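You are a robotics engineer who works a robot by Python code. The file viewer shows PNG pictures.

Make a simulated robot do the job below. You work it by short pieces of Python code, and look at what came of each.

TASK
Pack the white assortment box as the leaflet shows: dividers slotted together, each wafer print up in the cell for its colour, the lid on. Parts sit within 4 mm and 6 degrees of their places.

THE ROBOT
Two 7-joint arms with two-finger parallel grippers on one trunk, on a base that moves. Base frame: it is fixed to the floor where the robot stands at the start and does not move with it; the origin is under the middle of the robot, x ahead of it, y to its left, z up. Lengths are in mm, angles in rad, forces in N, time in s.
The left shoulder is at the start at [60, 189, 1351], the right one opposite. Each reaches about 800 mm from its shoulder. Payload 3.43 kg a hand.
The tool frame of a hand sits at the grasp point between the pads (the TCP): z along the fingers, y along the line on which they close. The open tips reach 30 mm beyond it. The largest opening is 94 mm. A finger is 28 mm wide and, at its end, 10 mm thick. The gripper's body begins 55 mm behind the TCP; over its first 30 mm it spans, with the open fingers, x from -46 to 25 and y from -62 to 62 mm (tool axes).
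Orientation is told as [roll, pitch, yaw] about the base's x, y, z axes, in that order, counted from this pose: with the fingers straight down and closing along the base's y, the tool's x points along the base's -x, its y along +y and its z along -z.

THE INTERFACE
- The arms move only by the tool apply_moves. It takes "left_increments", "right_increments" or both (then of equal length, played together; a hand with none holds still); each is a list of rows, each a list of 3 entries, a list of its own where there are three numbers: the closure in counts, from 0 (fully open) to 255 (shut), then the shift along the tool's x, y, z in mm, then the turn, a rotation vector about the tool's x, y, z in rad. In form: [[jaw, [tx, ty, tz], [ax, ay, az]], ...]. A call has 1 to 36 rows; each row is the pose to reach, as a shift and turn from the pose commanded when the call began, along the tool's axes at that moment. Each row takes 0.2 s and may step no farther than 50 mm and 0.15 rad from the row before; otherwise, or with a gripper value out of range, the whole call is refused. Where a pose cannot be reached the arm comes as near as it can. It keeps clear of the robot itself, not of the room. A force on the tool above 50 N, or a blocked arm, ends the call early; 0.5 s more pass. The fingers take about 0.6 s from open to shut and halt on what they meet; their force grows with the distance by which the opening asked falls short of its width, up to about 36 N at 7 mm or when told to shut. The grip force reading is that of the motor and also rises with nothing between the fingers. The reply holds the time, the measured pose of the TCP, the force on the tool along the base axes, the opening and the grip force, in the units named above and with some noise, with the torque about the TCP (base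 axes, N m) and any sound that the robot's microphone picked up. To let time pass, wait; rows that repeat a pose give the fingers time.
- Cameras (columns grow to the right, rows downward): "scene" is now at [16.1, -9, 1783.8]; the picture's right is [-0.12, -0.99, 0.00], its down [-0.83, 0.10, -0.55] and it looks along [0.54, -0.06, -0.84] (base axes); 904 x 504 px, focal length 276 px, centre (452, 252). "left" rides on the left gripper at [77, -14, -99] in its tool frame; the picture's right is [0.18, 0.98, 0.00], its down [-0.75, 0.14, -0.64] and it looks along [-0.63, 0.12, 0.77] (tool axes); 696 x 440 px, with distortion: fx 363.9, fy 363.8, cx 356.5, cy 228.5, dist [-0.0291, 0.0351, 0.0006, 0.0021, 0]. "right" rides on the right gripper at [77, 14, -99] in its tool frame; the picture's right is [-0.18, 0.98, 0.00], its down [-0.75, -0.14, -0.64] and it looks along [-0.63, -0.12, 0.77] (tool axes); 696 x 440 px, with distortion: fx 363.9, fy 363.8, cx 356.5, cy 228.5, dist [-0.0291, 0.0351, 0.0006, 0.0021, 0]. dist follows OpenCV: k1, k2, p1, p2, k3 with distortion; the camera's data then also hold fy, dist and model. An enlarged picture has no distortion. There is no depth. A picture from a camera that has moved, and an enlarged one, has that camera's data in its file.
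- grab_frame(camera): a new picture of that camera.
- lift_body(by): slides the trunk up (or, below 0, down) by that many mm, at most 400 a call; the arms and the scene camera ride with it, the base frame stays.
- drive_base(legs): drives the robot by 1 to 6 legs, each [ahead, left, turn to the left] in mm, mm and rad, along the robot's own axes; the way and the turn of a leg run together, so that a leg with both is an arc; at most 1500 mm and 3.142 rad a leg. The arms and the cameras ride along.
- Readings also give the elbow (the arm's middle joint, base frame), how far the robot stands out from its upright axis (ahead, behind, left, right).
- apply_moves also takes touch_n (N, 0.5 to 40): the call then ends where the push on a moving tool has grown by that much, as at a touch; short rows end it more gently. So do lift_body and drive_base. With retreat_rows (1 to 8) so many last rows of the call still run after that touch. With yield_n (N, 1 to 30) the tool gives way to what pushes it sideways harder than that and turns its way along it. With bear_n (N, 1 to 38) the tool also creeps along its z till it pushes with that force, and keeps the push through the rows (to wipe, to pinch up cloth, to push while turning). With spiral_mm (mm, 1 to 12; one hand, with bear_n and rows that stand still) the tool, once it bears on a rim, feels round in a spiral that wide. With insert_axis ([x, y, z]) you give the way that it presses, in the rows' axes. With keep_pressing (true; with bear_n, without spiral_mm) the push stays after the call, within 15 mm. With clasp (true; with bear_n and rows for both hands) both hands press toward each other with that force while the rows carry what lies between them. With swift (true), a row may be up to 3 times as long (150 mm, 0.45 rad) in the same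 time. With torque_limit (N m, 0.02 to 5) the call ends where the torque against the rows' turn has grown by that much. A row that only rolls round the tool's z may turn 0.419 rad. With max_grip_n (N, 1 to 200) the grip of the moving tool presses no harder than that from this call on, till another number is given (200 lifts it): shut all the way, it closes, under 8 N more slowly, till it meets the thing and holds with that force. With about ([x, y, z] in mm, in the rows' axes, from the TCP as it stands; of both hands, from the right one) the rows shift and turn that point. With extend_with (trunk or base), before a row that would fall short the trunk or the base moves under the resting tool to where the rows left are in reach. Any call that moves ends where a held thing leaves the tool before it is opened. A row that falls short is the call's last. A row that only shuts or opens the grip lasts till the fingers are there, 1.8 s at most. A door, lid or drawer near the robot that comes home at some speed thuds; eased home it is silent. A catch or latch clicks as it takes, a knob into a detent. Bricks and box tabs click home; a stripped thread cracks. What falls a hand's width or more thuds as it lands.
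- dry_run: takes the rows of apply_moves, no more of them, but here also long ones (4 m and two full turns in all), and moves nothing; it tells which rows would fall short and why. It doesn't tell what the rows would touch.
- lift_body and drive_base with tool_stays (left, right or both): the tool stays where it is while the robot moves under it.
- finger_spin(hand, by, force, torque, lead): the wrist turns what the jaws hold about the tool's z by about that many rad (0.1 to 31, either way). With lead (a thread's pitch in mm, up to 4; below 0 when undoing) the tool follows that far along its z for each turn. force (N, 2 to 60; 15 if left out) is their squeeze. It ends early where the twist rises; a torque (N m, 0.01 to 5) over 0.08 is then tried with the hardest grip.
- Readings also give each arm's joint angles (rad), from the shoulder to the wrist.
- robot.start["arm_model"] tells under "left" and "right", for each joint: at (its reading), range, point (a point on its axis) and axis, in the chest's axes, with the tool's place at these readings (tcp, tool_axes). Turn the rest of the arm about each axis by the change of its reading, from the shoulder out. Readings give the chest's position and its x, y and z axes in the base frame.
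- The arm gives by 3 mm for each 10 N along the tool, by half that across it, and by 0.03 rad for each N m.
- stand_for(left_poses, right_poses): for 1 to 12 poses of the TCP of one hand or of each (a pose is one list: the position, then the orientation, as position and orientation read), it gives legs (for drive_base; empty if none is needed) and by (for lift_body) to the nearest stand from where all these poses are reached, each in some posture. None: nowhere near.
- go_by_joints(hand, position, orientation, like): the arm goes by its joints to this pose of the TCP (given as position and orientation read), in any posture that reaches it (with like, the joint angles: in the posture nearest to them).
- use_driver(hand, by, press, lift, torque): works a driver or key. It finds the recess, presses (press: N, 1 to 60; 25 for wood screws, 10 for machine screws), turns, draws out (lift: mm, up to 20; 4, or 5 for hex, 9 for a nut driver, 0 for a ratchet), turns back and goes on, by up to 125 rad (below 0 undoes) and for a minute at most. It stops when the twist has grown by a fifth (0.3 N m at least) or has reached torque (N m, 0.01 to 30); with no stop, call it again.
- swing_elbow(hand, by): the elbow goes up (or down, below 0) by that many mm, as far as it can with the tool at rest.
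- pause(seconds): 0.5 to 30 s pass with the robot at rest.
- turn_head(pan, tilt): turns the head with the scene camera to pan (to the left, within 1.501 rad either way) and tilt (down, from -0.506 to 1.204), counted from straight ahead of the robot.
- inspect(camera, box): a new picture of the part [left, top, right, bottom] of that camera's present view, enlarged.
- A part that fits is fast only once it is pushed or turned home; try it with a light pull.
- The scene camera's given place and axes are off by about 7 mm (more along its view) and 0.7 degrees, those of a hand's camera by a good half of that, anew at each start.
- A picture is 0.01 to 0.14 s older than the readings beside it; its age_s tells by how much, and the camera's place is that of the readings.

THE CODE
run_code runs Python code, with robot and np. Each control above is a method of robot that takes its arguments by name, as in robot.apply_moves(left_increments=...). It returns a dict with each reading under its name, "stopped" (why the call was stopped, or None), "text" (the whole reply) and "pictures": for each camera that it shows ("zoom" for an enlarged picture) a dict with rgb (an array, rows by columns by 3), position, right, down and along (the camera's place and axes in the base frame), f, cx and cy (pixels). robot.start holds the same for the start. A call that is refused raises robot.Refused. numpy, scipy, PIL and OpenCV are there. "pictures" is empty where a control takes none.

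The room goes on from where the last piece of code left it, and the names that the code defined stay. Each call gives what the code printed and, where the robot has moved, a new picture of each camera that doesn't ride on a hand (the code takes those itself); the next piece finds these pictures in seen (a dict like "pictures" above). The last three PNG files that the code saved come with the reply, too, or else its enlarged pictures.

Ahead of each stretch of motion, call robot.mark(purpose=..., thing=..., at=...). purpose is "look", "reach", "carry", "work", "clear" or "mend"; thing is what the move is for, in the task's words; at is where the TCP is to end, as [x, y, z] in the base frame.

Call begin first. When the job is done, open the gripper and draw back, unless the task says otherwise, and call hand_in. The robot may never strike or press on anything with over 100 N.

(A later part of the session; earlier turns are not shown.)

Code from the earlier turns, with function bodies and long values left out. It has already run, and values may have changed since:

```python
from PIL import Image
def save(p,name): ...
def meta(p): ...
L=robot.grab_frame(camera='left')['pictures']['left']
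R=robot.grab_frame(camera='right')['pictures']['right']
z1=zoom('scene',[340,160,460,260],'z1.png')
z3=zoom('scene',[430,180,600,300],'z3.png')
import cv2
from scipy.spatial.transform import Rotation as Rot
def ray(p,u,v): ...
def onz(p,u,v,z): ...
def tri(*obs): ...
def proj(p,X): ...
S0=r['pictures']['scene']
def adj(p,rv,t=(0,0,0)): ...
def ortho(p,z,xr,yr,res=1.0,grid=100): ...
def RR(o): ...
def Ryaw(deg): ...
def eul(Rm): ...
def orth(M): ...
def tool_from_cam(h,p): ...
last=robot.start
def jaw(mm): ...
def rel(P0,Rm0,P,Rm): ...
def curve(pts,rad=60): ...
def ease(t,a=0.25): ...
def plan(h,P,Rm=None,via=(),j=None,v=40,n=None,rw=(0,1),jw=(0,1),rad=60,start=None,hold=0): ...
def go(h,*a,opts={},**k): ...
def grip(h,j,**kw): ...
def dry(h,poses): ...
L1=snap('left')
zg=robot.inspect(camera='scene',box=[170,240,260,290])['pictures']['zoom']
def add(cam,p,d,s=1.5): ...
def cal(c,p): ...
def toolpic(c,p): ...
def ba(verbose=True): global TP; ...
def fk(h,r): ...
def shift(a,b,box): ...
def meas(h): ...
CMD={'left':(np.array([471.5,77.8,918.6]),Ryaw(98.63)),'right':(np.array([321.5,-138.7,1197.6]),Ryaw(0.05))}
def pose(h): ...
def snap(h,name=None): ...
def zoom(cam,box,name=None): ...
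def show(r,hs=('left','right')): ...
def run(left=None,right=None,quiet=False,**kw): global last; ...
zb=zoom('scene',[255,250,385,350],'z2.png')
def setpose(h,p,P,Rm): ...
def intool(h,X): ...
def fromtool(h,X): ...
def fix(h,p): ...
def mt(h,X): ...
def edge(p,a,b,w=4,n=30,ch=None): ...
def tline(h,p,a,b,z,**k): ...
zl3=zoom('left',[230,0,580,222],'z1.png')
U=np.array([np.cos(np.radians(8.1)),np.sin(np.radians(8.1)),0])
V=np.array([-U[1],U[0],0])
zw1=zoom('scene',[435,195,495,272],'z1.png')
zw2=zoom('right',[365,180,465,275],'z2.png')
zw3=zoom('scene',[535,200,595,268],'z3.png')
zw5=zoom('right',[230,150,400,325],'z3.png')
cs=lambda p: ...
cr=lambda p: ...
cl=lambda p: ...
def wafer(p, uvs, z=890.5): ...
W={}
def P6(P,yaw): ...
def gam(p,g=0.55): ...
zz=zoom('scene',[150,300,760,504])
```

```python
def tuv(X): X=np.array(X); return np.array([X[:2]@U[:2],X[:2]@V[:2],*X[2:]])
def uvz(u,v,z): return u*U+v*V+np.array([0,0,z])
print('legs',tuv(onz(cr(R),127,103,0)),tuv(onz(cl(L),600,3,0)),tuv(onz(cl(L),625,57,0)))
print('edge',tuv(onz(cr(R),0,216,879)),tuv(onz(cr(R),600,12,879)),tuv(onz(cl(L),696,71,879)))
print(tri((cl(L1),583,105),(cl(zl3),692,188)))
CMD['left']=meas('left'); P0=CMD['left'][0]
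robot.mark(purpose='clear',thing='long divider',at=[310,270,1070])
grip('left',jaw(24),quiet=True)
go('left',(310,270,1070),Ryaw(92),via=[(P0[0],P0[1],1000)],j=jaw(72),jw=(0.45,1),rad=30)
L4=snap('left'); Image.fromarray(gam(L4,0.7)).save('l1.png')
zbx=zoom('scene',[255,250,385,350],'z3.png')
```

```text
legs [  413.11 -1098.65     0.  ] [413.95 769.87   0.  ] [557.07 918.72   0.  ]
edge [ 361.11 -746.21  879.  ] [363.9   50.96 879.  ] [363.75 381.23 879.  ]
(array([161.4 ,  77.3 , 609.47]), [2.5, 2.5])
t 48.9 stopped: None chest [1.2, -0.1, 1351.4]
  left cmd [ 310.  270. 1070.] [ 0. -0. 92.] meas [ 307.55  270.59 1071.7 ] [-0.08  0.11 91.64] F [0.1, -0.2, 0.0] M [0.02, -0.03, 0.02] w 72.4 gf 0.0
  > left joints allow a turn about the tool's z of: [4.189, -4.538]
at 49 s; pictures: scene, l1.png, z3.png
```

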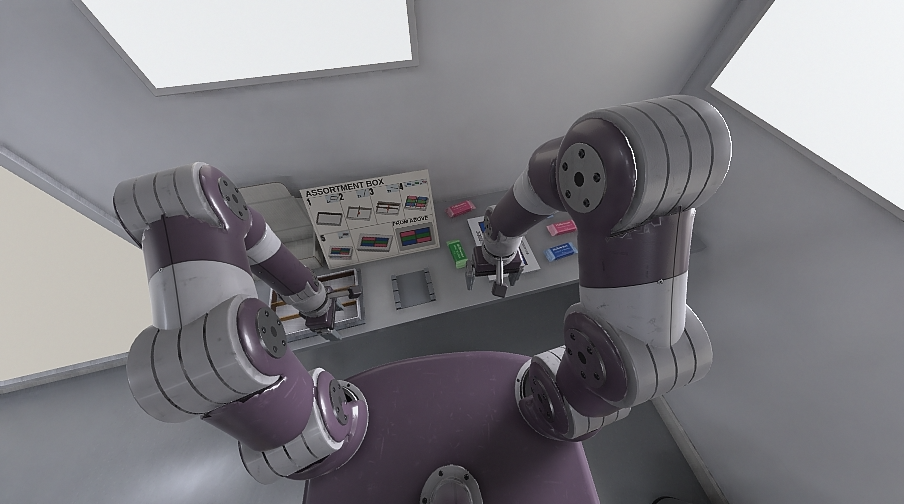

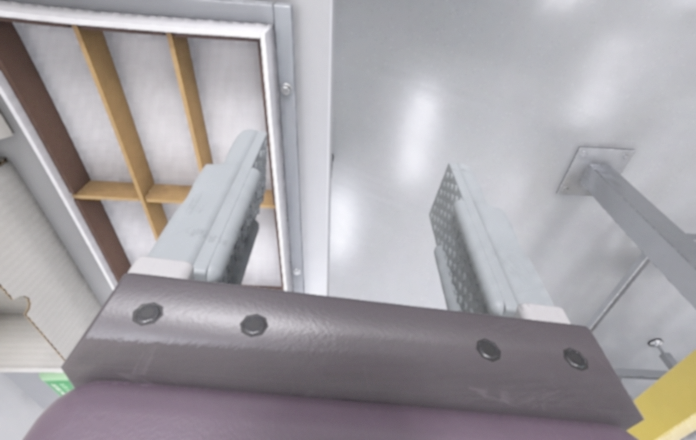

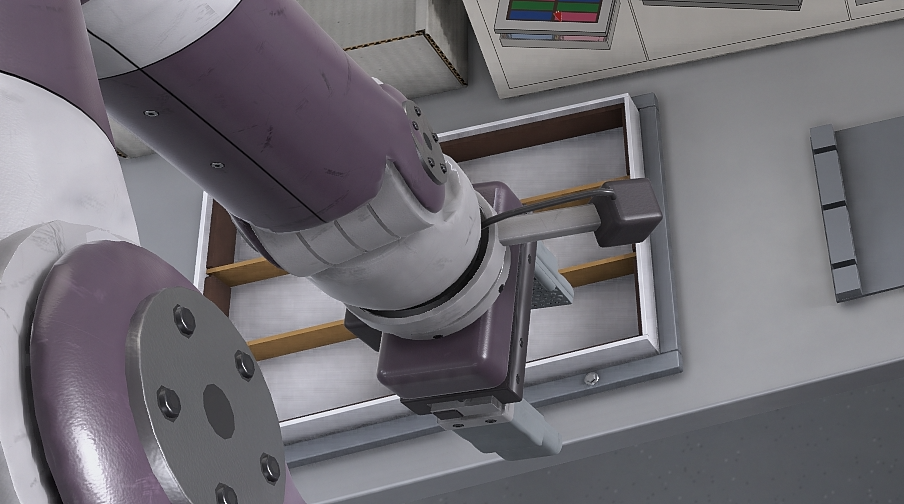

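```python
def resync():
    for h in CMD: CMD[h]=meas(h)
def drive(u,v,hd=8.1,**kw):
    global last
    x,y,th=last['robot x, y, heading']; d=uvz(u,v,0)[:2]-(x,y); dt=np.radians(hd)-th
    if abs(dt)<0.012: dt=0.0
    a=th+dt/2; k=np.sinc(dt/2/np.pi)
    leg=[float((d[0]*np.cos(a)+d[1]*np.sin(a))/k),float((-d[0]*np.sin(a)+d[1]*np.cos(a))/k),float(dt)]
    last=robot.drive_base(legs=[leg],**kw); resync(); show(last)
    x,y,th=last['robot x, y, heading']; print('base uv',tuv((x,y)),np.degrees(th))
G=W['g1'][0]
robot.mark(purpose='reach',thing='green wafer',at=[G[0],G[1],921])
drive(215,0)
go('right',(G[0]-8,G[1]-2,985),Ryaw(12.2),j=jaw(72))
zq=zoom('right',[150,0,560,310],'z1.png')
```

```text
t 51.1 stopped: None chest [220.8, 30.8, 1350.6]
  left cmd [ 485.75  341.13 1070.43] [-0.03  0.09 99.78] meas [ 485.75  341.13 1070.43] [-0.03  0.09 99.78] F [0.7, -0.2, 0.4] M [-0.04, 0.0, 0.02] w 72.4 gf 0.0
  right cmd [ 557.44  -61.63 1197.14] [-0.01  0.25  8.03] meas [ 557.44  -61.63 1197.14] [-0.01  0.25  8.03] F [0.6, 0.2, -0.3] M [-0.01, 0.02, -0.01] w 94.1 gf 0.1
base uv [218.81   1.59] 8.021409131831525
t 53.7 stopped: None chest [219.7, 30.0, 1349.8]
  right cmd [ 587.71 -100.38  985.  ] [ 0.   0.  12.2] meas [ 586.29 -100.86  986.23] [-0.11 -0.05 12.06] F [-0.7, -0.6, -0.1] M [0.01, 0.0, -0.04] w 72.2 gf 0.0
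  > right joints allow a turn about the tool's z of: [5.76, -5.76]
at 54 s; pictures: scene, z1.png
```

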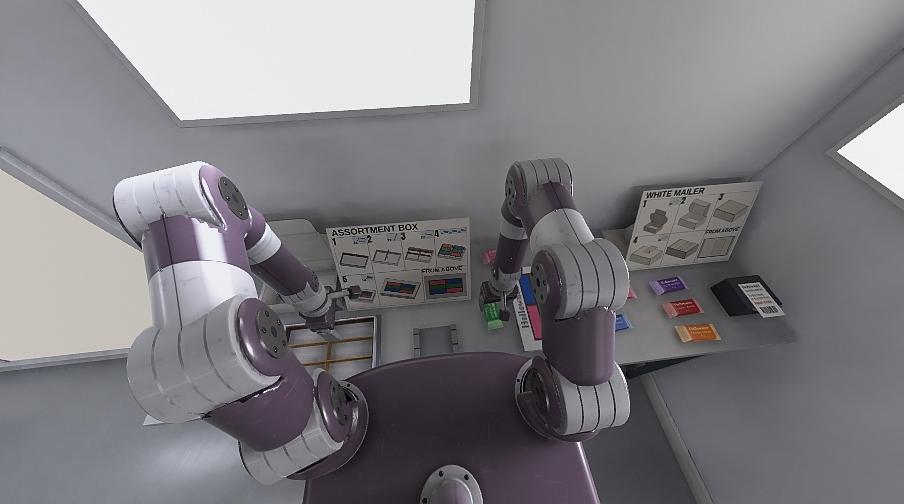

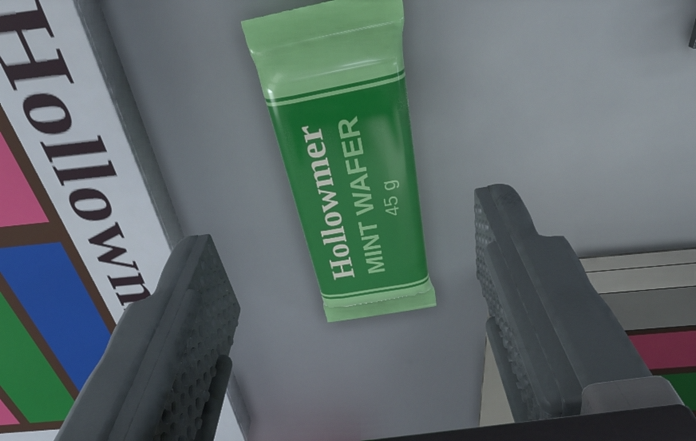

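```python
for a,b in [((241,22),(212,115)),((328,322),(342,397)),((437,305),(492,354))]:
    print(tri((cr(zq),*a),(cr(zw2),*b)),onz(cr(zq),*a,890.5))
for a,b in [((334,279),(348,353)),((356,118),(351,190)),((305,131),(294,213)),((386,271),(411,333))]: print('top',tri((cr(zq),*a),(cr(zw2),*b)))
tp=cr(toolpic('right',zq)); print(onz(tp,210,235,30),onz(tp,475,189,30))
for z in (901,903): print(onz(cr(zq),335,90,z),onz(cr(zq),378,289,z))
```

```text
(array([ 539.03, -137.27,  889.42]), [0.2, 0.2]) [ 538.78 -136.84  890.5 ]
(array([ 671.49, -109.84,  883.01]), [0.2, 0.2]) [ 665.21 -109.35  890.5 ]
(array([652.64, -58.8 , 891.22]), [0.8, 0.8]) [653.65 -57.84 890.5 ]
top (array([ 632.29, -106.5 ,  901.6 ]), [0.4, 0.4])
top (array([564.9 , -99.39, 901.96]), [0.8, 0.8])
top (array([ 569.45, -116.98,  903.03]), [0.8, 0.8])
top (array([627.63, -85.23, 901.41]), [1.0, 1.0])
[ 14.12 -36.31  30.  ] [14.04 37.   30.  ]
[ 556.19 -105.84  901.  ] [637.43 -87.01 901.  ]
[ 555.65 -105.79  903.  ] [635.99 -87.17 903.  ]
at 54 s; pictures: none, as the robot has not moved
```

```python
def blend(h,k=0.6):
    P,Rm=meas(h); CMD[h]=(CMD[h][0]*(1-k)+P*k,orth(CMD[h][1]*(1-k)+Rm*k))
blend('right')
robot.mark(purpose='reach',thing='green wafer',at=[596.3,-97.2,921.5])
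go('right',(596.3,-97.2,921.5),Ryaw(12.3),via=[(596.3,-97.2,950)],j=jaw(64),v=20,rad=20)
grip('right',255,max_grip_n=12)
zq=zoom('right',[130,0,580,330],'z1.png')
```

```text
t 55.5 stopped: None chest [219.7, 30.1, 1349.8]
  right cmd [596.3 -97.2 921.5] [-0.  -0.  12.3] meas [596.01 -99.09 922.6 ] [ 0.06 -0.09 12.5 ] F [0.4, -0.4, 0.1] M [0.02, -0.02, 0.01] w 62.9 gf 0.1
  > right joints allow a turn about the tool's z of: [2.967, -5.76]
t 56.9 stopped: None chest [219.6, 30.1, 1349.8]
  right cmd [596.3 -97.2 921.5] [-0.  -0.  12.3] meas [595.46 -98.82 922.52] [-0.04 -0.01 12.6 ] F [-0.6, -0.1, 1.6] M [0.03, -0.04, -0.01] w 49.8 gf 9.8
  > right joints allow a turn about the tool's z of: [2.967, -5.76]
at 57 s; pictures: scene, z1.png
```

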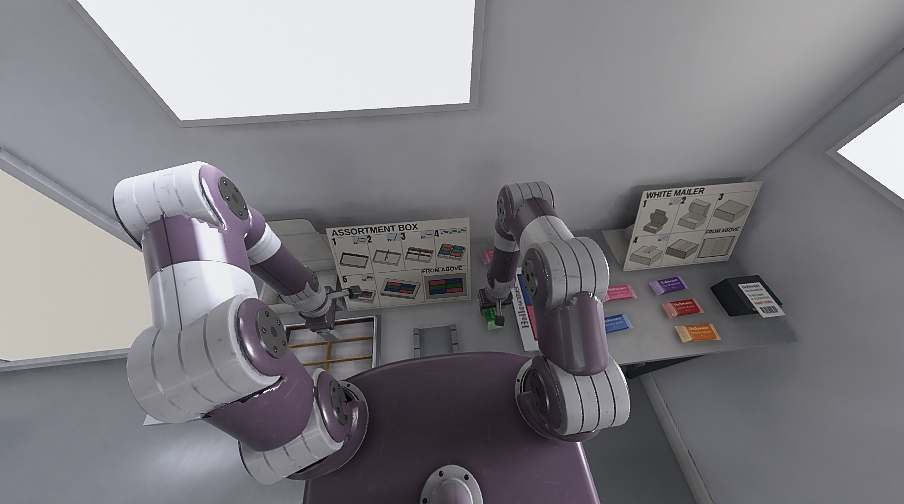

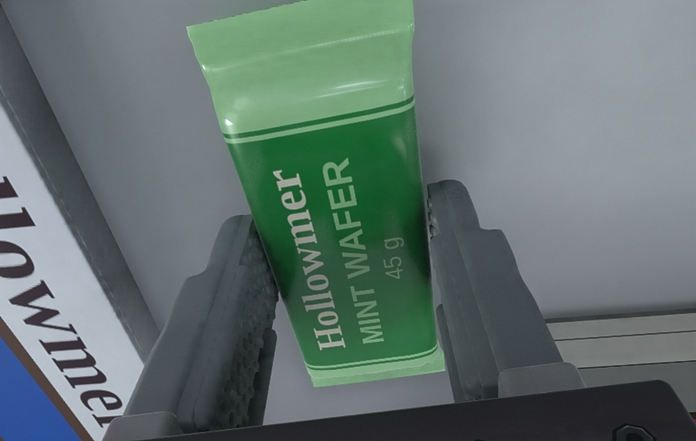

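```python
BU,BV=tuv((441.9,407.0)); print(BU,BV)
def cell(row,side,z): return uvz(BU+58.7*row,BV+67.5*side,z)   # row +1 far, side +1 left
robot.mark(purpose='carry',thing='green wafer',at=cell(0,-1,938).tolist())
P0=CMD['right'][0]
go('right',uvz(520,-150,1030),Ryaw(98),via=[(P0[0],P0[1],1000)],rw=(0.2,1),rad=30)
zq=zoom('right',[130,0,580,330],'z1.png'); Sa=zoom('scene',[200,200,360,330])
assert last['right_grip_width']>45
drive(230,335)
Sb=zoom('scene',[230,190,470,350],'z2.png'); L5=snap('left','l1.png')
```

```text
494.8382557435429 340.6753742974211
t 60.5 stopped: None chest [220.4, 30.1, 1352.7]
  right cmd [ 535.95  -75.23 1030.  ] [ 0. -0. 98.] meas [ 535.88  -76.76 1031.31] [ 0.04  0.1  98.16] F [-0.1, -0.2, -0.8] M [-0.03, 0.02, 0.02] w 49.8 gf 9.3
  > right joints allow a turn about the tool's z of: [4.363, -4.363]
t 63.2 stopped: None chest [183.4, 373.7, 1351.8]
  left cmd [ 450.18  683.54 1070.4 ] [-0.05  0.07 99.55] meas [ 450.18  683.54 1070.4 ] [-0.05  0.07 99.55] F [-1.6, -0.9, 0.0] M [0.01, 0.02, 0.02] w 72.4 gf 0.0
  right cmd [ 498.33  264.71 1030.88] [ 0.09  0.21 97.72] meas [ 498.33  264.71 1030.88] [ 0.09  0.21 97.72] F [-0.2, 0.3, -0.3] M [-0.01, -0.01, 0.0] w 49.8 gf 9.3
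base uv [231.74 343.68] 7.849521793292279
at 63 s; pictures: scene, z1.png, z2.png, l1.png
```

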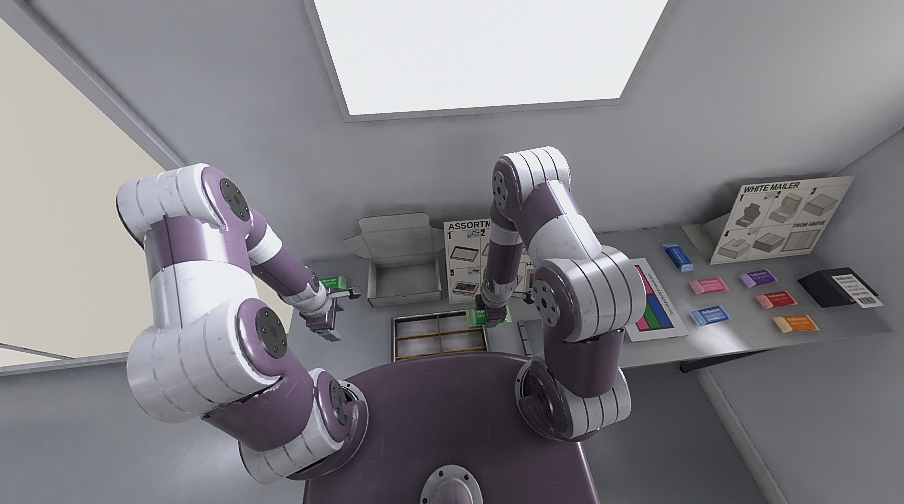

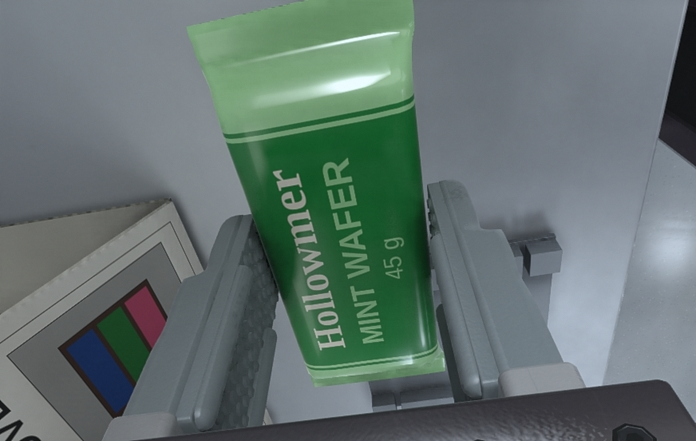

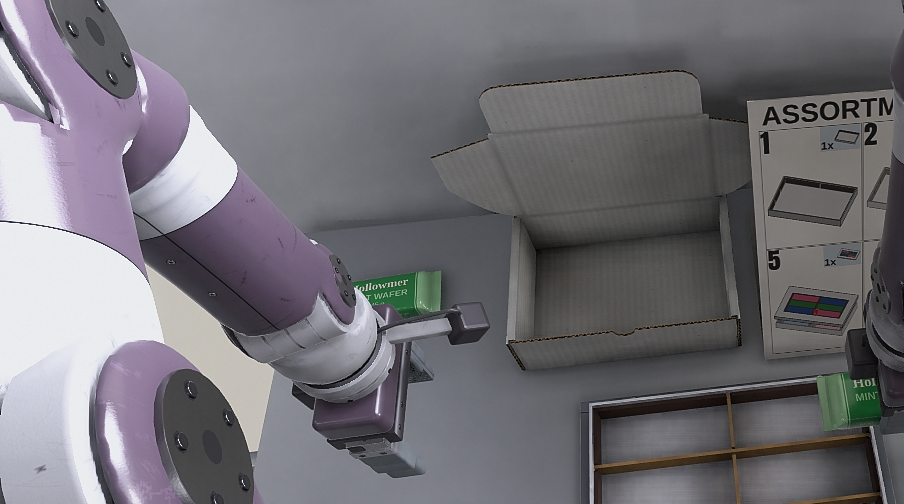

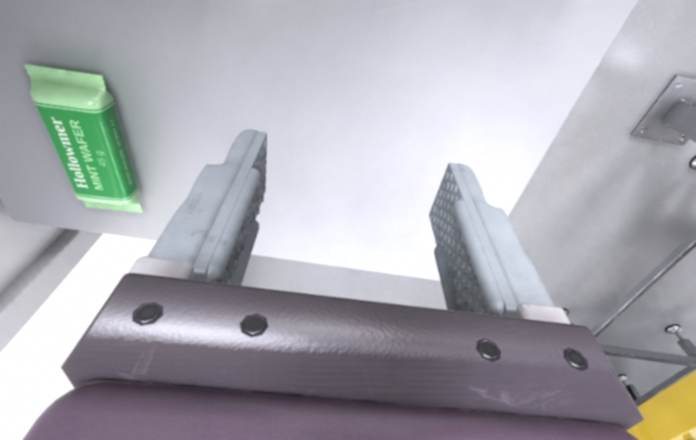

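```python
zq=zoom('left',[10,50,170,225],'z1.png')
zw6=zoom('scene',[620,235,740,345],'z2.png')
zb3=zoom('scene',[385,300,495,365],'z3.png')
wafer(cl(L5),[(25,65),(104,74),(85,207),(143,213)])
X,e=tri((cs(Sb),431,157),(cs(S0),208,215)); print('wing tip',tuv(X),e)
X,e=tri((cs(Sb),506,342),(cs(zg),724,320)); print('carton corner',tuv(X),e)
X,e=tri((cs(Sb),747,100),(cs(S0),298,190)); print('leaflet top',tuv(X),e,tuv(onz(cs(Sb),765,359,879)))
dry('left',[((643,818,985),Ryaw(101)),((643,818,921),Ryaw(101)),((643,818,1020),Ryaw(101)),(cell(0,1,1000),Ryaw(98)),(cell(0,1,935),Ryaw(98)),(cell(-1,1,935),Ryaw(98))])
dry('right',[(cell(0,-1,1000),Ryaw(98)),(cell(0,-1,935),Ryaw(98)),(cell(-1,-1,935),Ryaw(98))])
```

```text
centre [640.16 818.37 890.5 ] len 130.1 w 53.7 53.6 dir 100.9
wing tip [ 792.1   602.83 1093.9 ] [4.0, 4.0]
carton corner [650.92 561.21 952.4 ] [0.1, 0.1]
leaflet top [ 774.24  296.3  1151.7 ] [0.7, 0.7] [631.59 296.76 879.  ]
every row is in reach
every row is in reach
at 63 s; pictures: scene, z1.png, z2.png, z3.png
```

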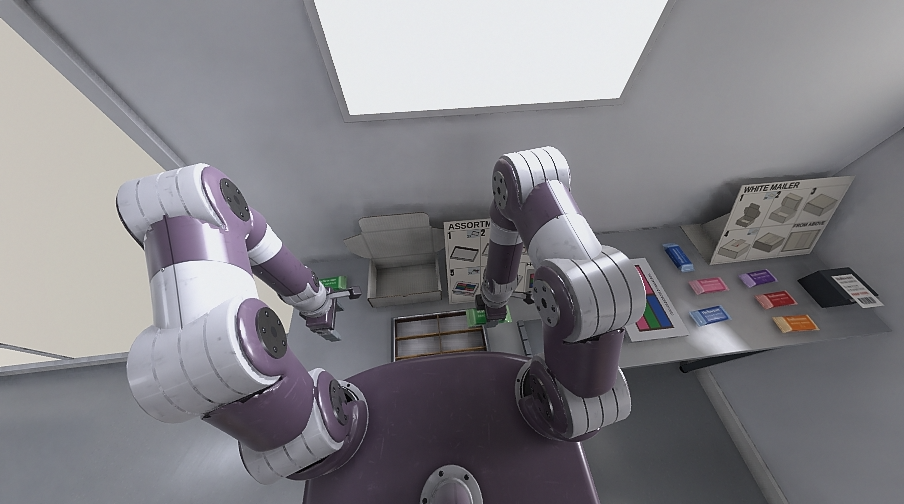

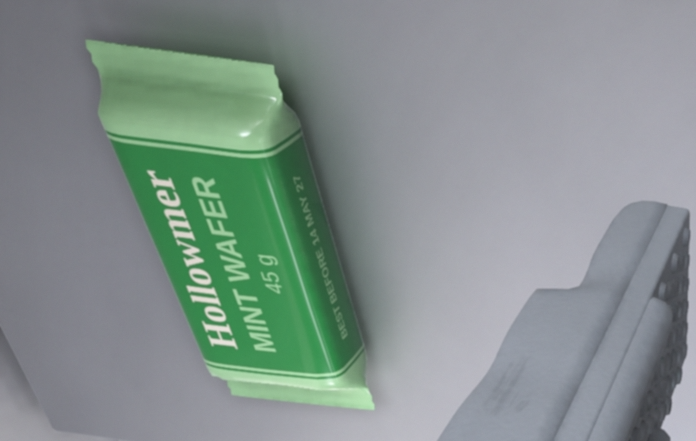

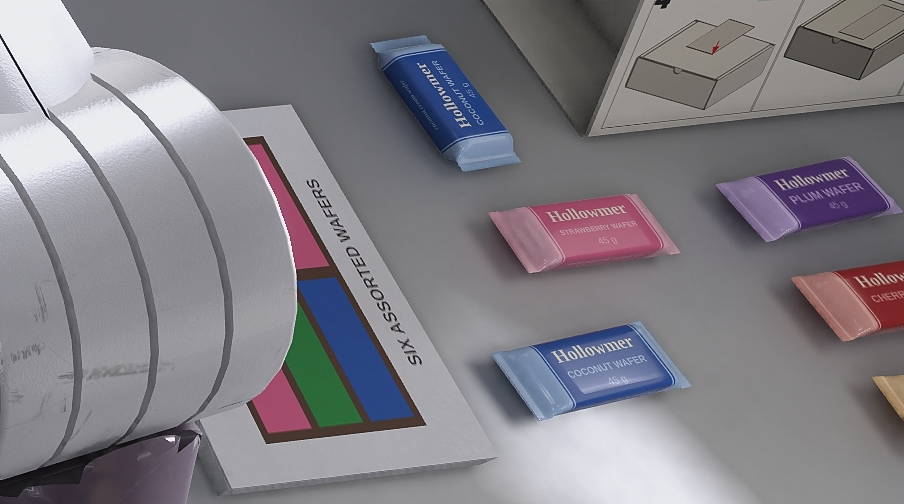

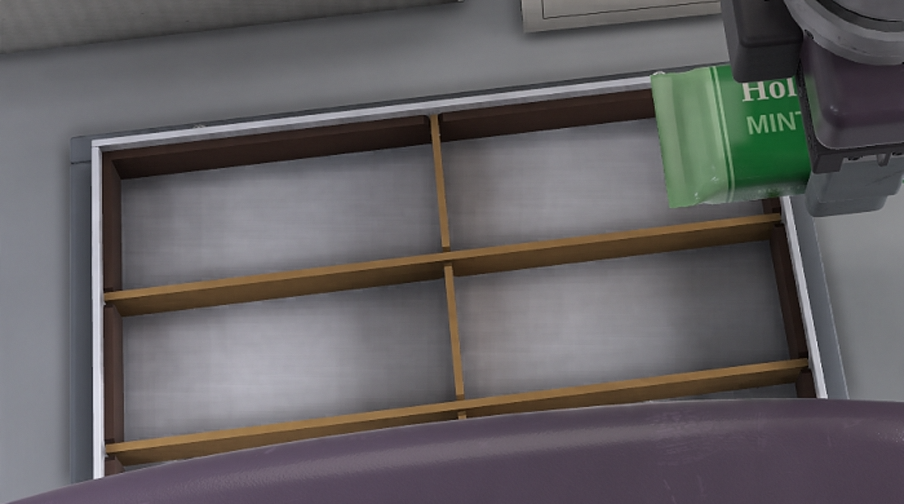

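```python
W['g2']=wafer(cl(zq),[(85,40),(274,65),(232,395),(374,409)])
W['b2']=wafer(cs(zw6),[(462,171),(522,162),(369,43),(425,35)])
W['p2']=wafer(cs(zw6),[(636,194),(680,253),(487,213),(529,274)])
wafer(cs(zw6),[(641,321),(692,387),(491,354),(538,420)])
robot.mark(purpose='carry',thing='green wafer',at=cell(0,-1,938).tolist())
c=cell(0,-1,965)
go('right',c,Ryaw(98.1),via=[cell(0,-1,1005)],v=30)
zq=zoom('right',[130,0,580,330],'z1.png')
zb4=zoom('scene',[385,300,495,365],'z3.png')
```

```text
centre [640.6  818.54 890.5 ] len 129.3 w 52.5 52.1 dir 101.3
centre [ 789.92 -488.79  890.5 ] len 128.2 w 53.4 53.0 dir 11.1
centre [ 668.26 -545.39  890.5 ] len 128.2 w 52.1 53.0 dir 99.1
centre [ 555.66 -495.62  890.5 ] len 127.7 w 52.0 50.6 dir 102.6
t 64.9 stopped: None chest [183.4, 373.3, 1352.3]
  right cmd [451.41 340.17 965.  ] [-0.   0.  98.1] meas [451.67 340.11 965.49] [-0.04  0.07 98.27] F [0.3, 0.2, -0.8] M [0.01, 0.01, 0.03] w 49.8 gf 9.8
  > right joints allow a turn about the tool's z of: [4.014, -1.92]
at 65 s; pictures: scene, z1.png, z3.png
```

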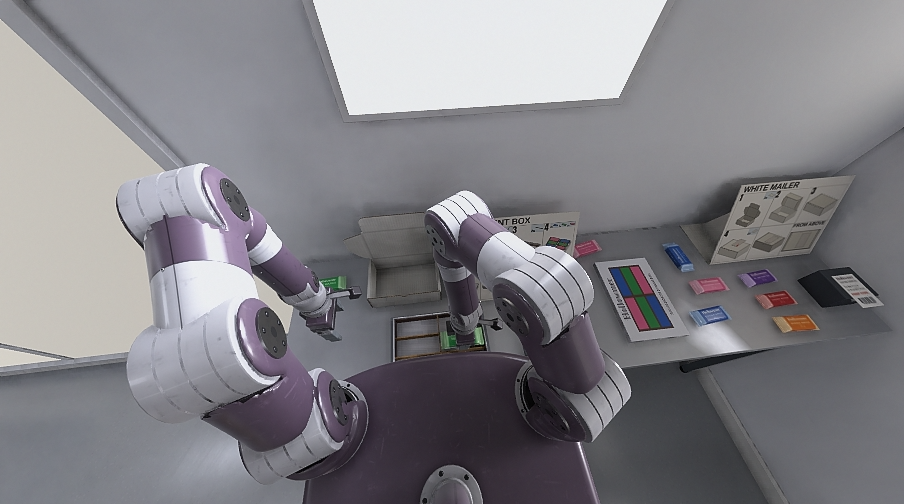

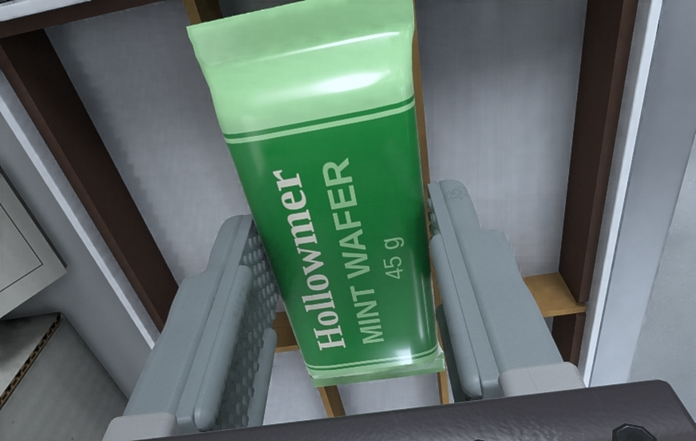

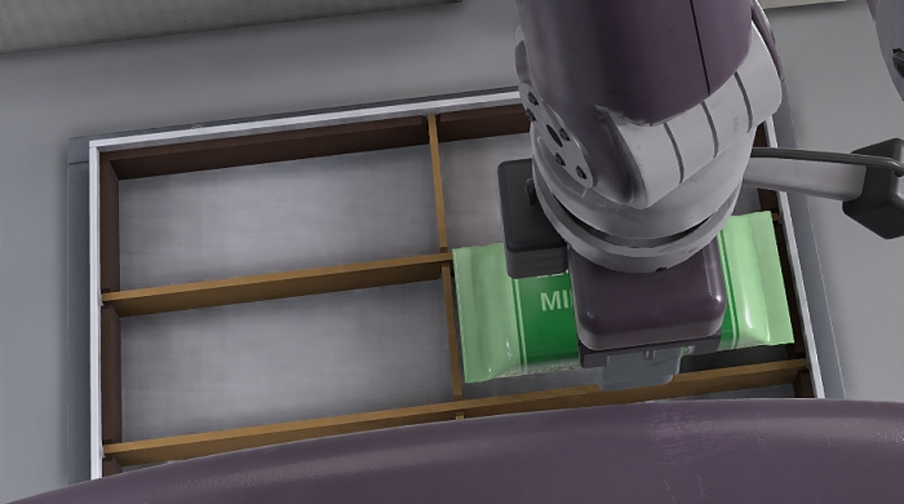

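```python
tp=cr(toolpic('right',zq))
print('fins',[onz(tp,*uv,31.5) for uv in [(187,26),(314,387),(445,371)]])
print('short top',onz(tp,585,309,58.5),onz(tp,277,348,58.5),'short bottom',onz(tp,559,272,82.5))
tline('right',zq,(45,28),(150,4),81); tline('right',zq,(45,32),(176,282),81); tline('right',zq,(585,2),(559,268),81)
wafer(cs(zb4),[(770,211),(793,342),(452,250),(466,383)],934)
print('crossings',onz(cs(zb4),444,258,907),onz(cs(zb4),459,406,907),'floor corner',onz(cs(zb4),119,180,884),onz(cs(zb4),121,318,884))
```

```text
fins [array([ 63.64, -25.58,  31.5 ]), array([-65.84, -26.6 ,  31.5 ]), array([-66.27,  25.73,  31.5 ])]
short top [-69.29  88.16  58.5 ] [-67.09 -45.69  58.5 ] short bottom [-66.82  85.09  82.5 ]
[44.84 27.3 ] [149.79   3.1 ] [ 66.43 -87.    81.  ] [ 66.29 -50.63  81.  ] ang 0.22
[45.01 32.  ] [175.98 282.01] [ 65.2  -87.73  81.  ] [-38.29 -88.18  81.  ] ang 0.25
[586.83   2.18] [558.24 267.93] [40.69 84.47 81.  ] [-63.21  83.99  81.  ] ang 0.27
centre [450.39 340.46 934.  ] len 127.8 w 52.0 51.7 dir 98.2
crossings [471.9 411.9 907. ] [413.59 403.31 907.  ] floor corner [509.55 553.63 884.  ] [451.33 545.22 884.  ]
at 65 s; pictures: none, as the robot has not moved
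```

```python
def lower(h,dx,dy,zmeas,dyaw=0):
    T=fromtool(h,(dx,dy,0))[0]; dz=zmeas-meas(h)[0][2]; z0=CMD[h][0][2]
    Rm=Rot.from_euler('z',dyaw,degrees=True).as_matrix()@CMD[h][1]
    return go(h,(T[0],T[1],z0+dz),Rm,via=[(T[0],T[1],z0-6)],n=7,rad=3,rw=(0,0.4),opts=dict(touch_n=4))
robot.mark(purpose='carry',thing='green wafer',at=cell(0,-1,938).tolist())
lower('right',0.7,-1.7,938.3)
zq=zoom('right',[130,0,580,330],'z1.png')
zb4=zoom('scene',[425,315,495,360],'z3.png')
```

```text
t 67.0 stopped: stopped in row 7 (right hand): the force on the tool changed by as much as was asked; the commanded pose now lies on the row's line, as far along as the tool got chest [183.6, 373.5, 1352.2]
  right cmd [452.6  339.46 938.26] [ 0.06 -0.   98.03] meas [452.86 339.4  938.76] [ 0.01  0.07 98.2 ] F [0.5, -0.1, -0.1] M [-0.02, -0.02, 0.01] w 49.8 gf 9.2
  > right joints allow a turn about the tool's z of: [4.014, -1.92]
  > stopped in row 7 (right hand): the force on the tool changed by as much as was asked; the commanded pose now lies on the row's line, as far along as the tool got
at 67 s; pictures: scene, z1.png, z3.png
```

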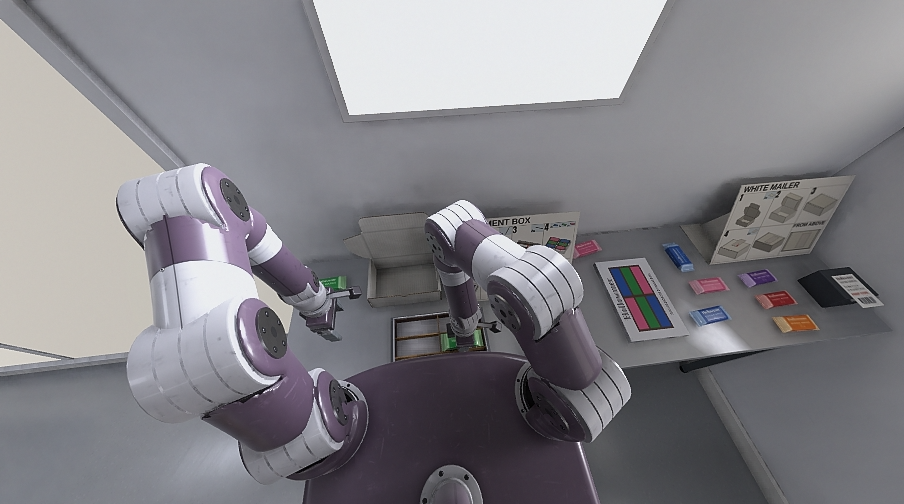

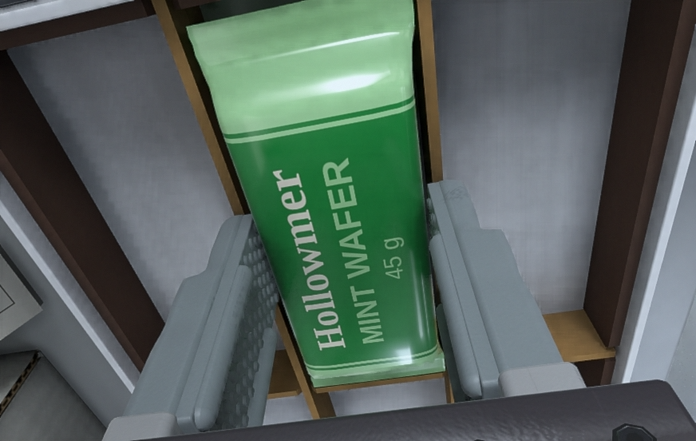

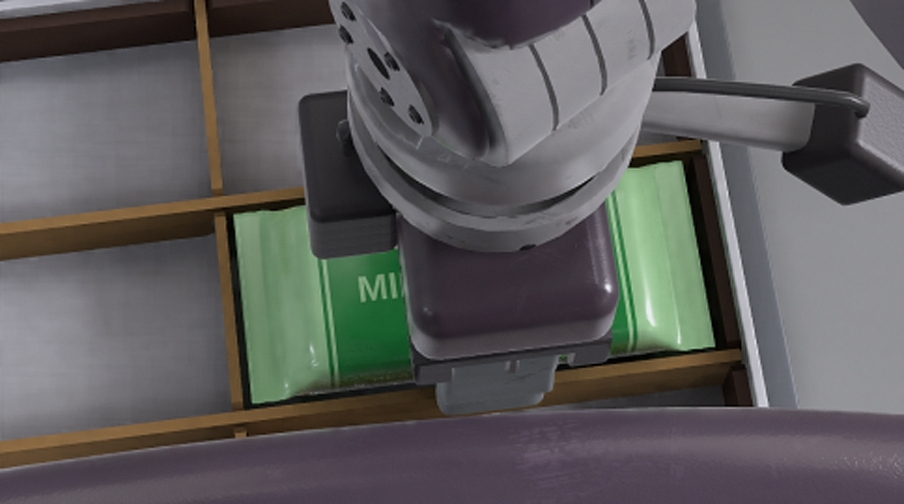

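```python
def release(h,park,yaw,thing):
    P0=CMD[h][0]
    robot.mark(purpose='clear',thing=thing,at=list(map(float,park)))
    grip(h,jaw(57),quiet=True)
    go(h,park,Ryaw(yaw),via=[(P0[0],P0[1],P0[2]+60)],j=jaw(72),jw=(0.3,0.8),rw=(0.2,1),rad=30)
release('right',uvz(520,140,1040),60,'green wafer')
G=W['g2'][0]
robot.mark(purpose='reach',thing='green wafer',at=[G[0],G[1],921.5])
go('left',(G[0],G[1]+6,985),Ryaw(-78.7),via=[uvz(700,725,1050)],rad=80)
zq=zoom('left',[150,0,560,310],'z1.png')
zb4=zoom('scene',[385,300,495,365],'z3.png')
```

```text
t 70.3 stopped: None chest [183.6, 372.8, 1352.3]
  right cmd [ 495.09  211.87 1040.  ] [ 0.  0. 60.] meas [ 496.14  211.09 1041.2 ] [-0.12 -0.07 60.07] F [0.3, -0.3, -0.8] M [0.0, 0.0, 0.0] w 72.7 gf 0.1
  > right joints allow a turn about the tool's z of: [3.84, -4.887]
t 76.0 stopped: None chest [183.5, 372.6, 1353.2]
  left cmd [640.6  824.54 985.  ] [ -0.    0.  -78.7] meas [640.65 823.36 985.43] [  0.04  -0.03 -78.81] F [-0.6, 1.1, -0.3] M [-0.01, -0.03, 0.01] w 72.4 gf 0.1
  > left joints allow a turn about the tool's z of: [1.047, -4.887]
at 76 s; pictures: scene, z1.png, z3.png
```

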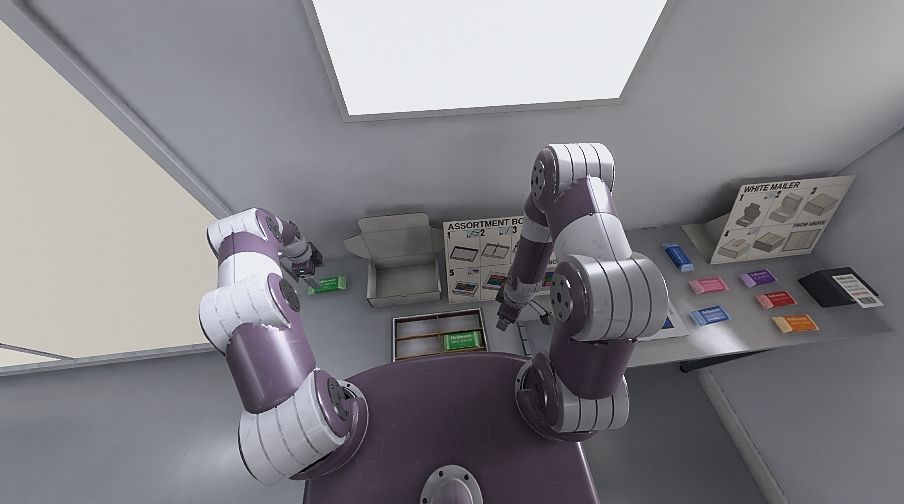

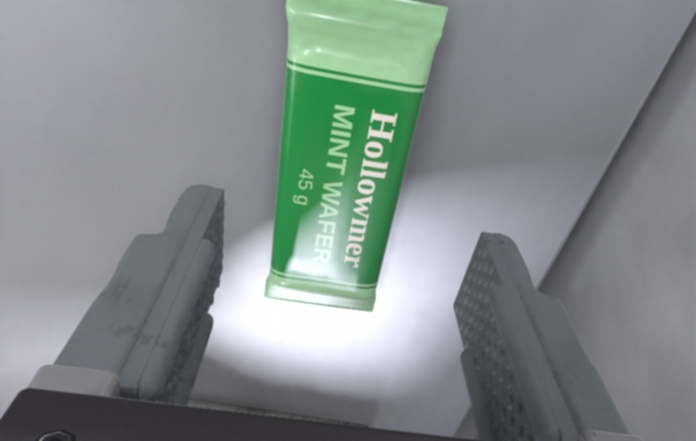

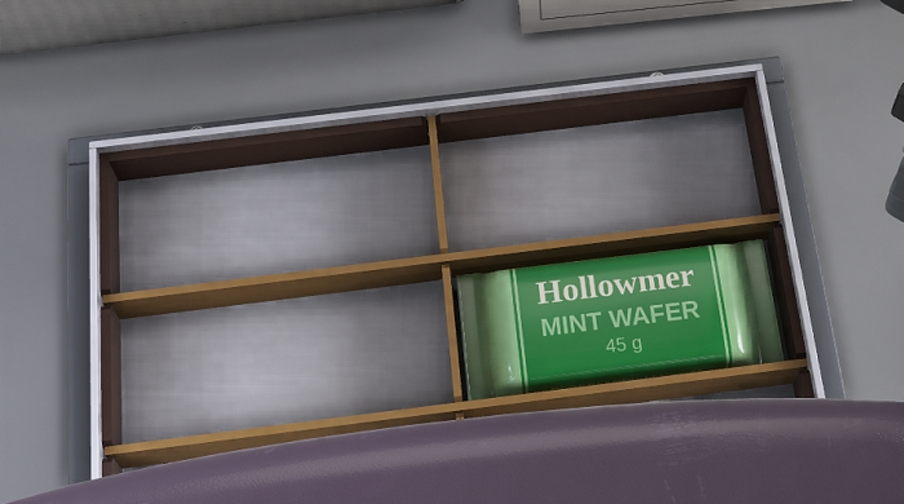

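```python
def wafer3(p,a,b,c,z=890.5):
    # a: near-end corner, b: far-end corner on the same side, c: other far-end corner
    A,B,C=[onz(p,*uv,z) for uv in (a,b,c)]; d=B-A; ang=np.degrees(np.arctan2(d[1],d[0]))
    print('centre',(A+C)/2,'len %.1f w %.1f dir %.1f'%(np.linalg.norm(d),np.linalg.norm(C-B),ang)); return (A+C)/2,ang
def pick(h,G,ang,thing,z=921.5):
    blend(h)
    robot.mark(purpose='reach',thing=thing,at=[float(G[0]),float(G[1]),z])
    go(h,(G[0],G[1],z),Ryaw(ang),via=[(G[0],G[1],950)],j=jaw(64),v=20,rad=20)
    grip(h,255,max_grip_n=12); assert 46<last[h+'_grip_width']<53
G,ang=wafer3(cl(zq),(447,7),(372,311),(264,296))
assert np.linalg.norm(G-W['g2'][0])<5
pick('left',G,ang,'green wafer')
robot.mark(purpose='carry',thing='green wafer',at=cell(0,1,938).tolist())
P0=CMD['left'][0]
go('left',cell(0,1,965),Ryaw(-81.9),via=[(P0[0],P0[1],1005),uvz(540,660,1015),cell(0,1,1005)],rad=45,n=18)
zq=zoom('left',[130,0,580,330],'z1.png')
zb4=zoom('scene',[385,300,495,365],'z3.png')
```

```text
centre [638.71 817.23 890.5 ] len 128.3 w 52.1 dir -78.4
t 77.5 stopped: None chest [183.6, 372.5, 1353.2]
  left cmd [638.71 817.23 921.5 ] [ -0.     0.   -78.36] meas [638.56 816.23 922.72] [ -0.11   0.   -78.32] F [0.2, 0.1, 0.2] M [0.0, 0.01, 0.0] w 63.2 gf 0.0
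  > left joints allow a turn about the tool's z of: [1.047, -4.887]
t 78.9 stopped: None chest [183.5, 372.5, 1353.3]
  left cmd [638.71 817.23 921.5 ] [ -0.     0.   -78.36] meas [639.52 816.22 924.34] [  0.23  -0.16 -78.25] F [-0.1, -0.1, 0.8] M [0.03, 0.01, 0.01] w 49.6 gf 10.3
  > left joints allow a turn about the tool's z of: [1.047, -4.887]
t 83.4 stopped: None chest [183.5, 371.3, 1356.3]
  left cmd [432.39 473.83 965.  ] [ -0.    0.  -81.9] meas [431.33 473.28 965.14] [  0.03  -0.   -81.85] F [-1.2, -0.1, -0.1] M [-0.02, -0.03, -0.01] w 49.6 gf 9.9
  > left joints allow a turn about the tool's z of: [1.92, -4.014]
at 83 s; pictures: scene, z1.png, z3.png
```

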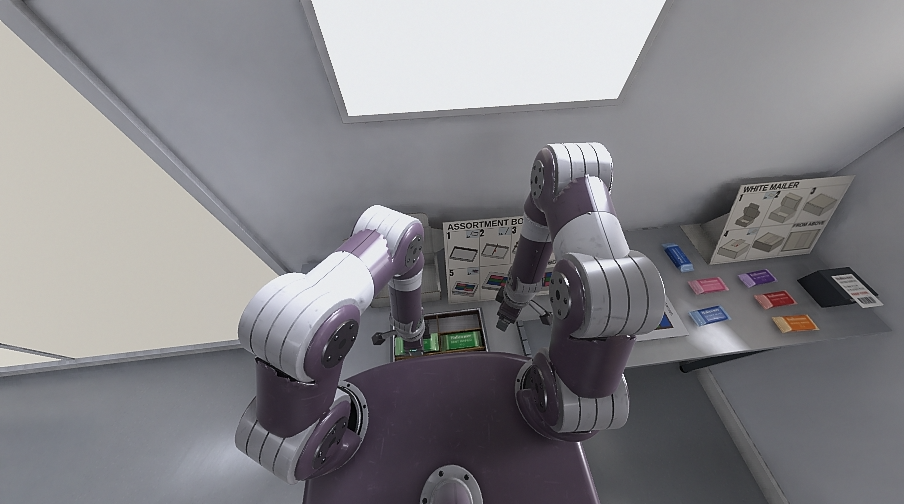

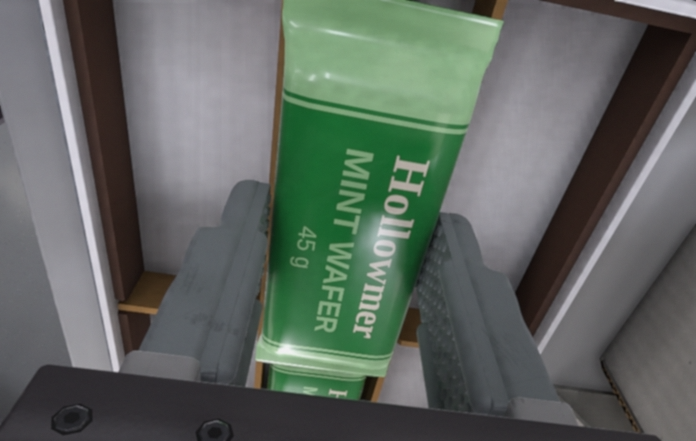

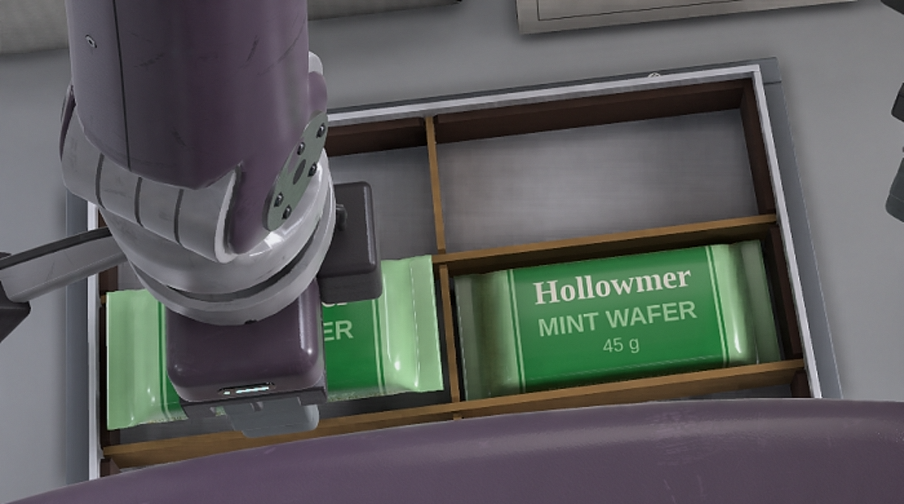

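```python
tp=cl(toolpic('left',zq))
wafer3(tp,(502,21),(385,377),(255,361),33.3)
print('short bottom',onz(tp,146,270,82.1))
tline('left',zq,(545,2),(646,24),80.6); tline('left',zq,(646,28),(517,292),80.6); tline('left',zq,(117,2),(145,268),80.6)
Wc,a=wafer(cs(zb4),[(431,255),(444,390),(106,292),(107,429)],931.8)
X=(onz(cs(zb4),442,259,907)+onz(cs(zb4),456,406,907))/2+67.5*V; print('scene du,dv',tuv(X-Wc))
```

```text
centre [-0.08 -0.09 33.3 ] len 130.1 w 53.2 dir -180.0
short bottom [-65.16 -84.4   82.1 ]
[545.19   1.15] [646.22  23.  ] [67.29 52.28 80.6 ] [67.3 87.7 80.6] ang -0.01
[645.71  27.86] [515.02 291.03] [65.98 88.32 80.6 ] [-46.22  88.44  80.6 ] ang -0.07
[112.48   2.48] [143.83 268.12] [ 42.8  -84.62  80.6 ] [-63.06 -84.71  80.6 ] ang 0.05
centre [431.49 474.87 931.8 ] len 128.7 w 52.6 52.3 dir 97.7
scene du,dv [  2.08  -0.72 -24.8 ]
at 83 s; pictures: none, as the robot has not moved
```

```python
lower('left',0.5,1.9,939)
zq=zoom('left',[130,0,580,330],'z1.png')
zb4=zoom('scene',[385,320,455,365],'z3.png')
```

```text
t 85.5 stopped: stopped in row 7 (left hand): the force on the tool changed by as much as was asked; the commanded pose now lies on the row's line, as far along as the tool got chest [183.6, 371.3, 1356.2]
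  left cmd [434.74 474.33 940.2 ] [  0.01  -0.01 -81.89] meas [433.67 473.78 940.34] [  0.05  -0.01 -81.83] F [-0.4, 0.2, -0.9] M [0.0, 0.0, -0.01] w 49.6 gf 10.4
  > left joints allow a turn about the tool's z of: [1.92, -4.014]
  > stopped in row 7 (left hand): the force on the tool changed by as much as was asked; the commanded pose now lies on the row's line, as far along as the tool got
at 86 s; pictures: scene, z1.png, z3.png
```

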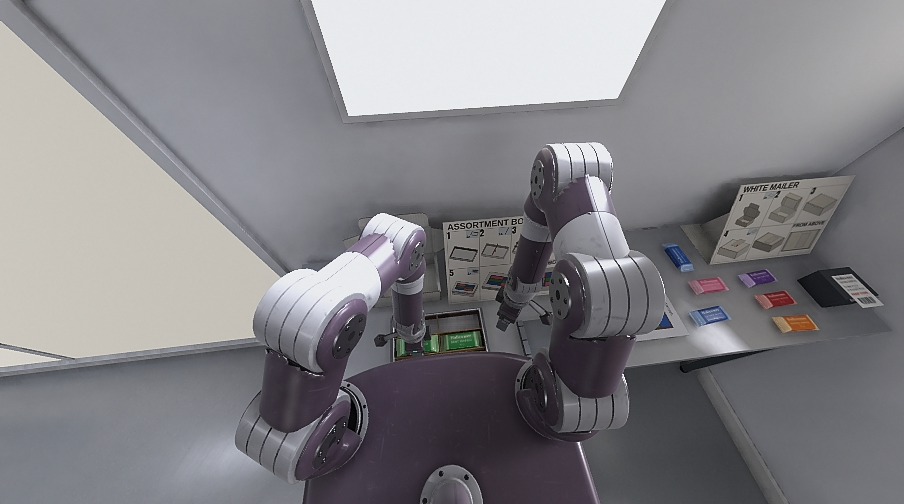

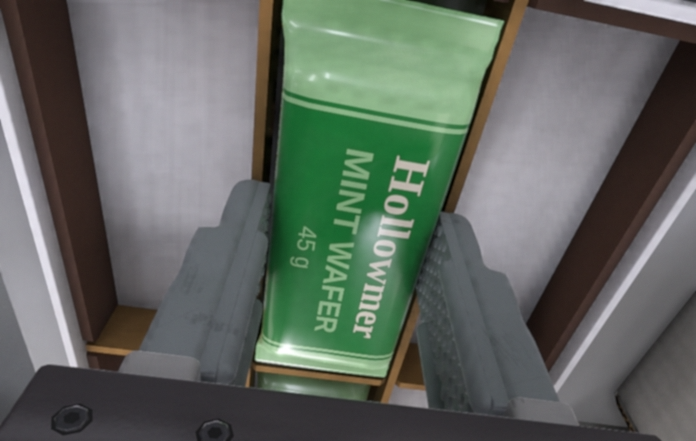

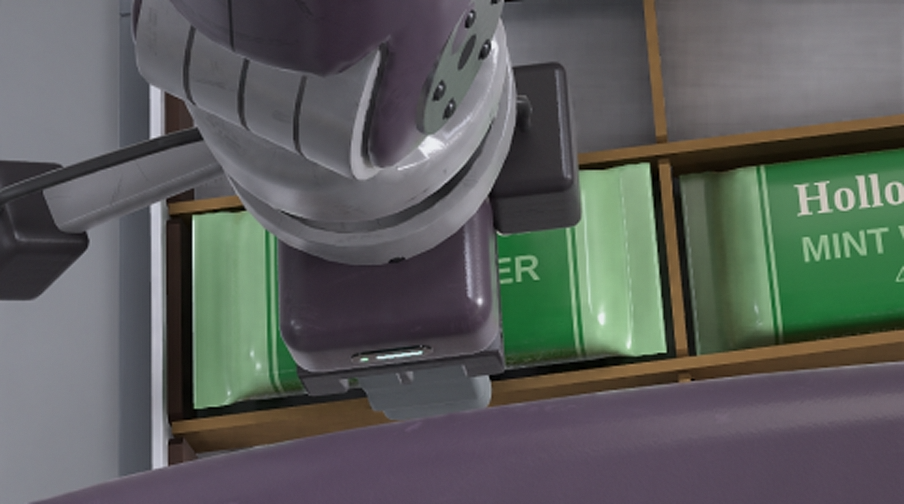

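```python
zz=zoom('scene',[360,305,440,365],'z1.png')
print('leaflet right bottom',tuv(onz(cs(z1),652,441,879)),'top',tuv(onz(cs(z1),591,47,1152)))
print('p1',tuv(W['p1'][0]),'b2',tuv(W['b2'][0]),'p2',tuv(W['p2'][0]),'b1',tuv(W['b1'][0]))
print('mailer leaflet corner',tuv(onz(cs(zw6),587,136,879)))
zz2=zoom('scene',[640,160,900,350],'z2.png')
```

```text
leaflet right bottom [ 627.84 -122.97  879.  ] top [ 765.8  -123.26 1152.  ]
p1 [ 793.8  -251.94  890.5 ] b2 [ 713.17 -595.21  890.5 ] p2 [ 584.75 -634.11  890.5 ] b1 [ 483.09 -568.22  890.5 ]
mailer leaflet corner [ 672.1  -706.84  879.  ]
at 86 s; pictures: z1.png, z2.png
```

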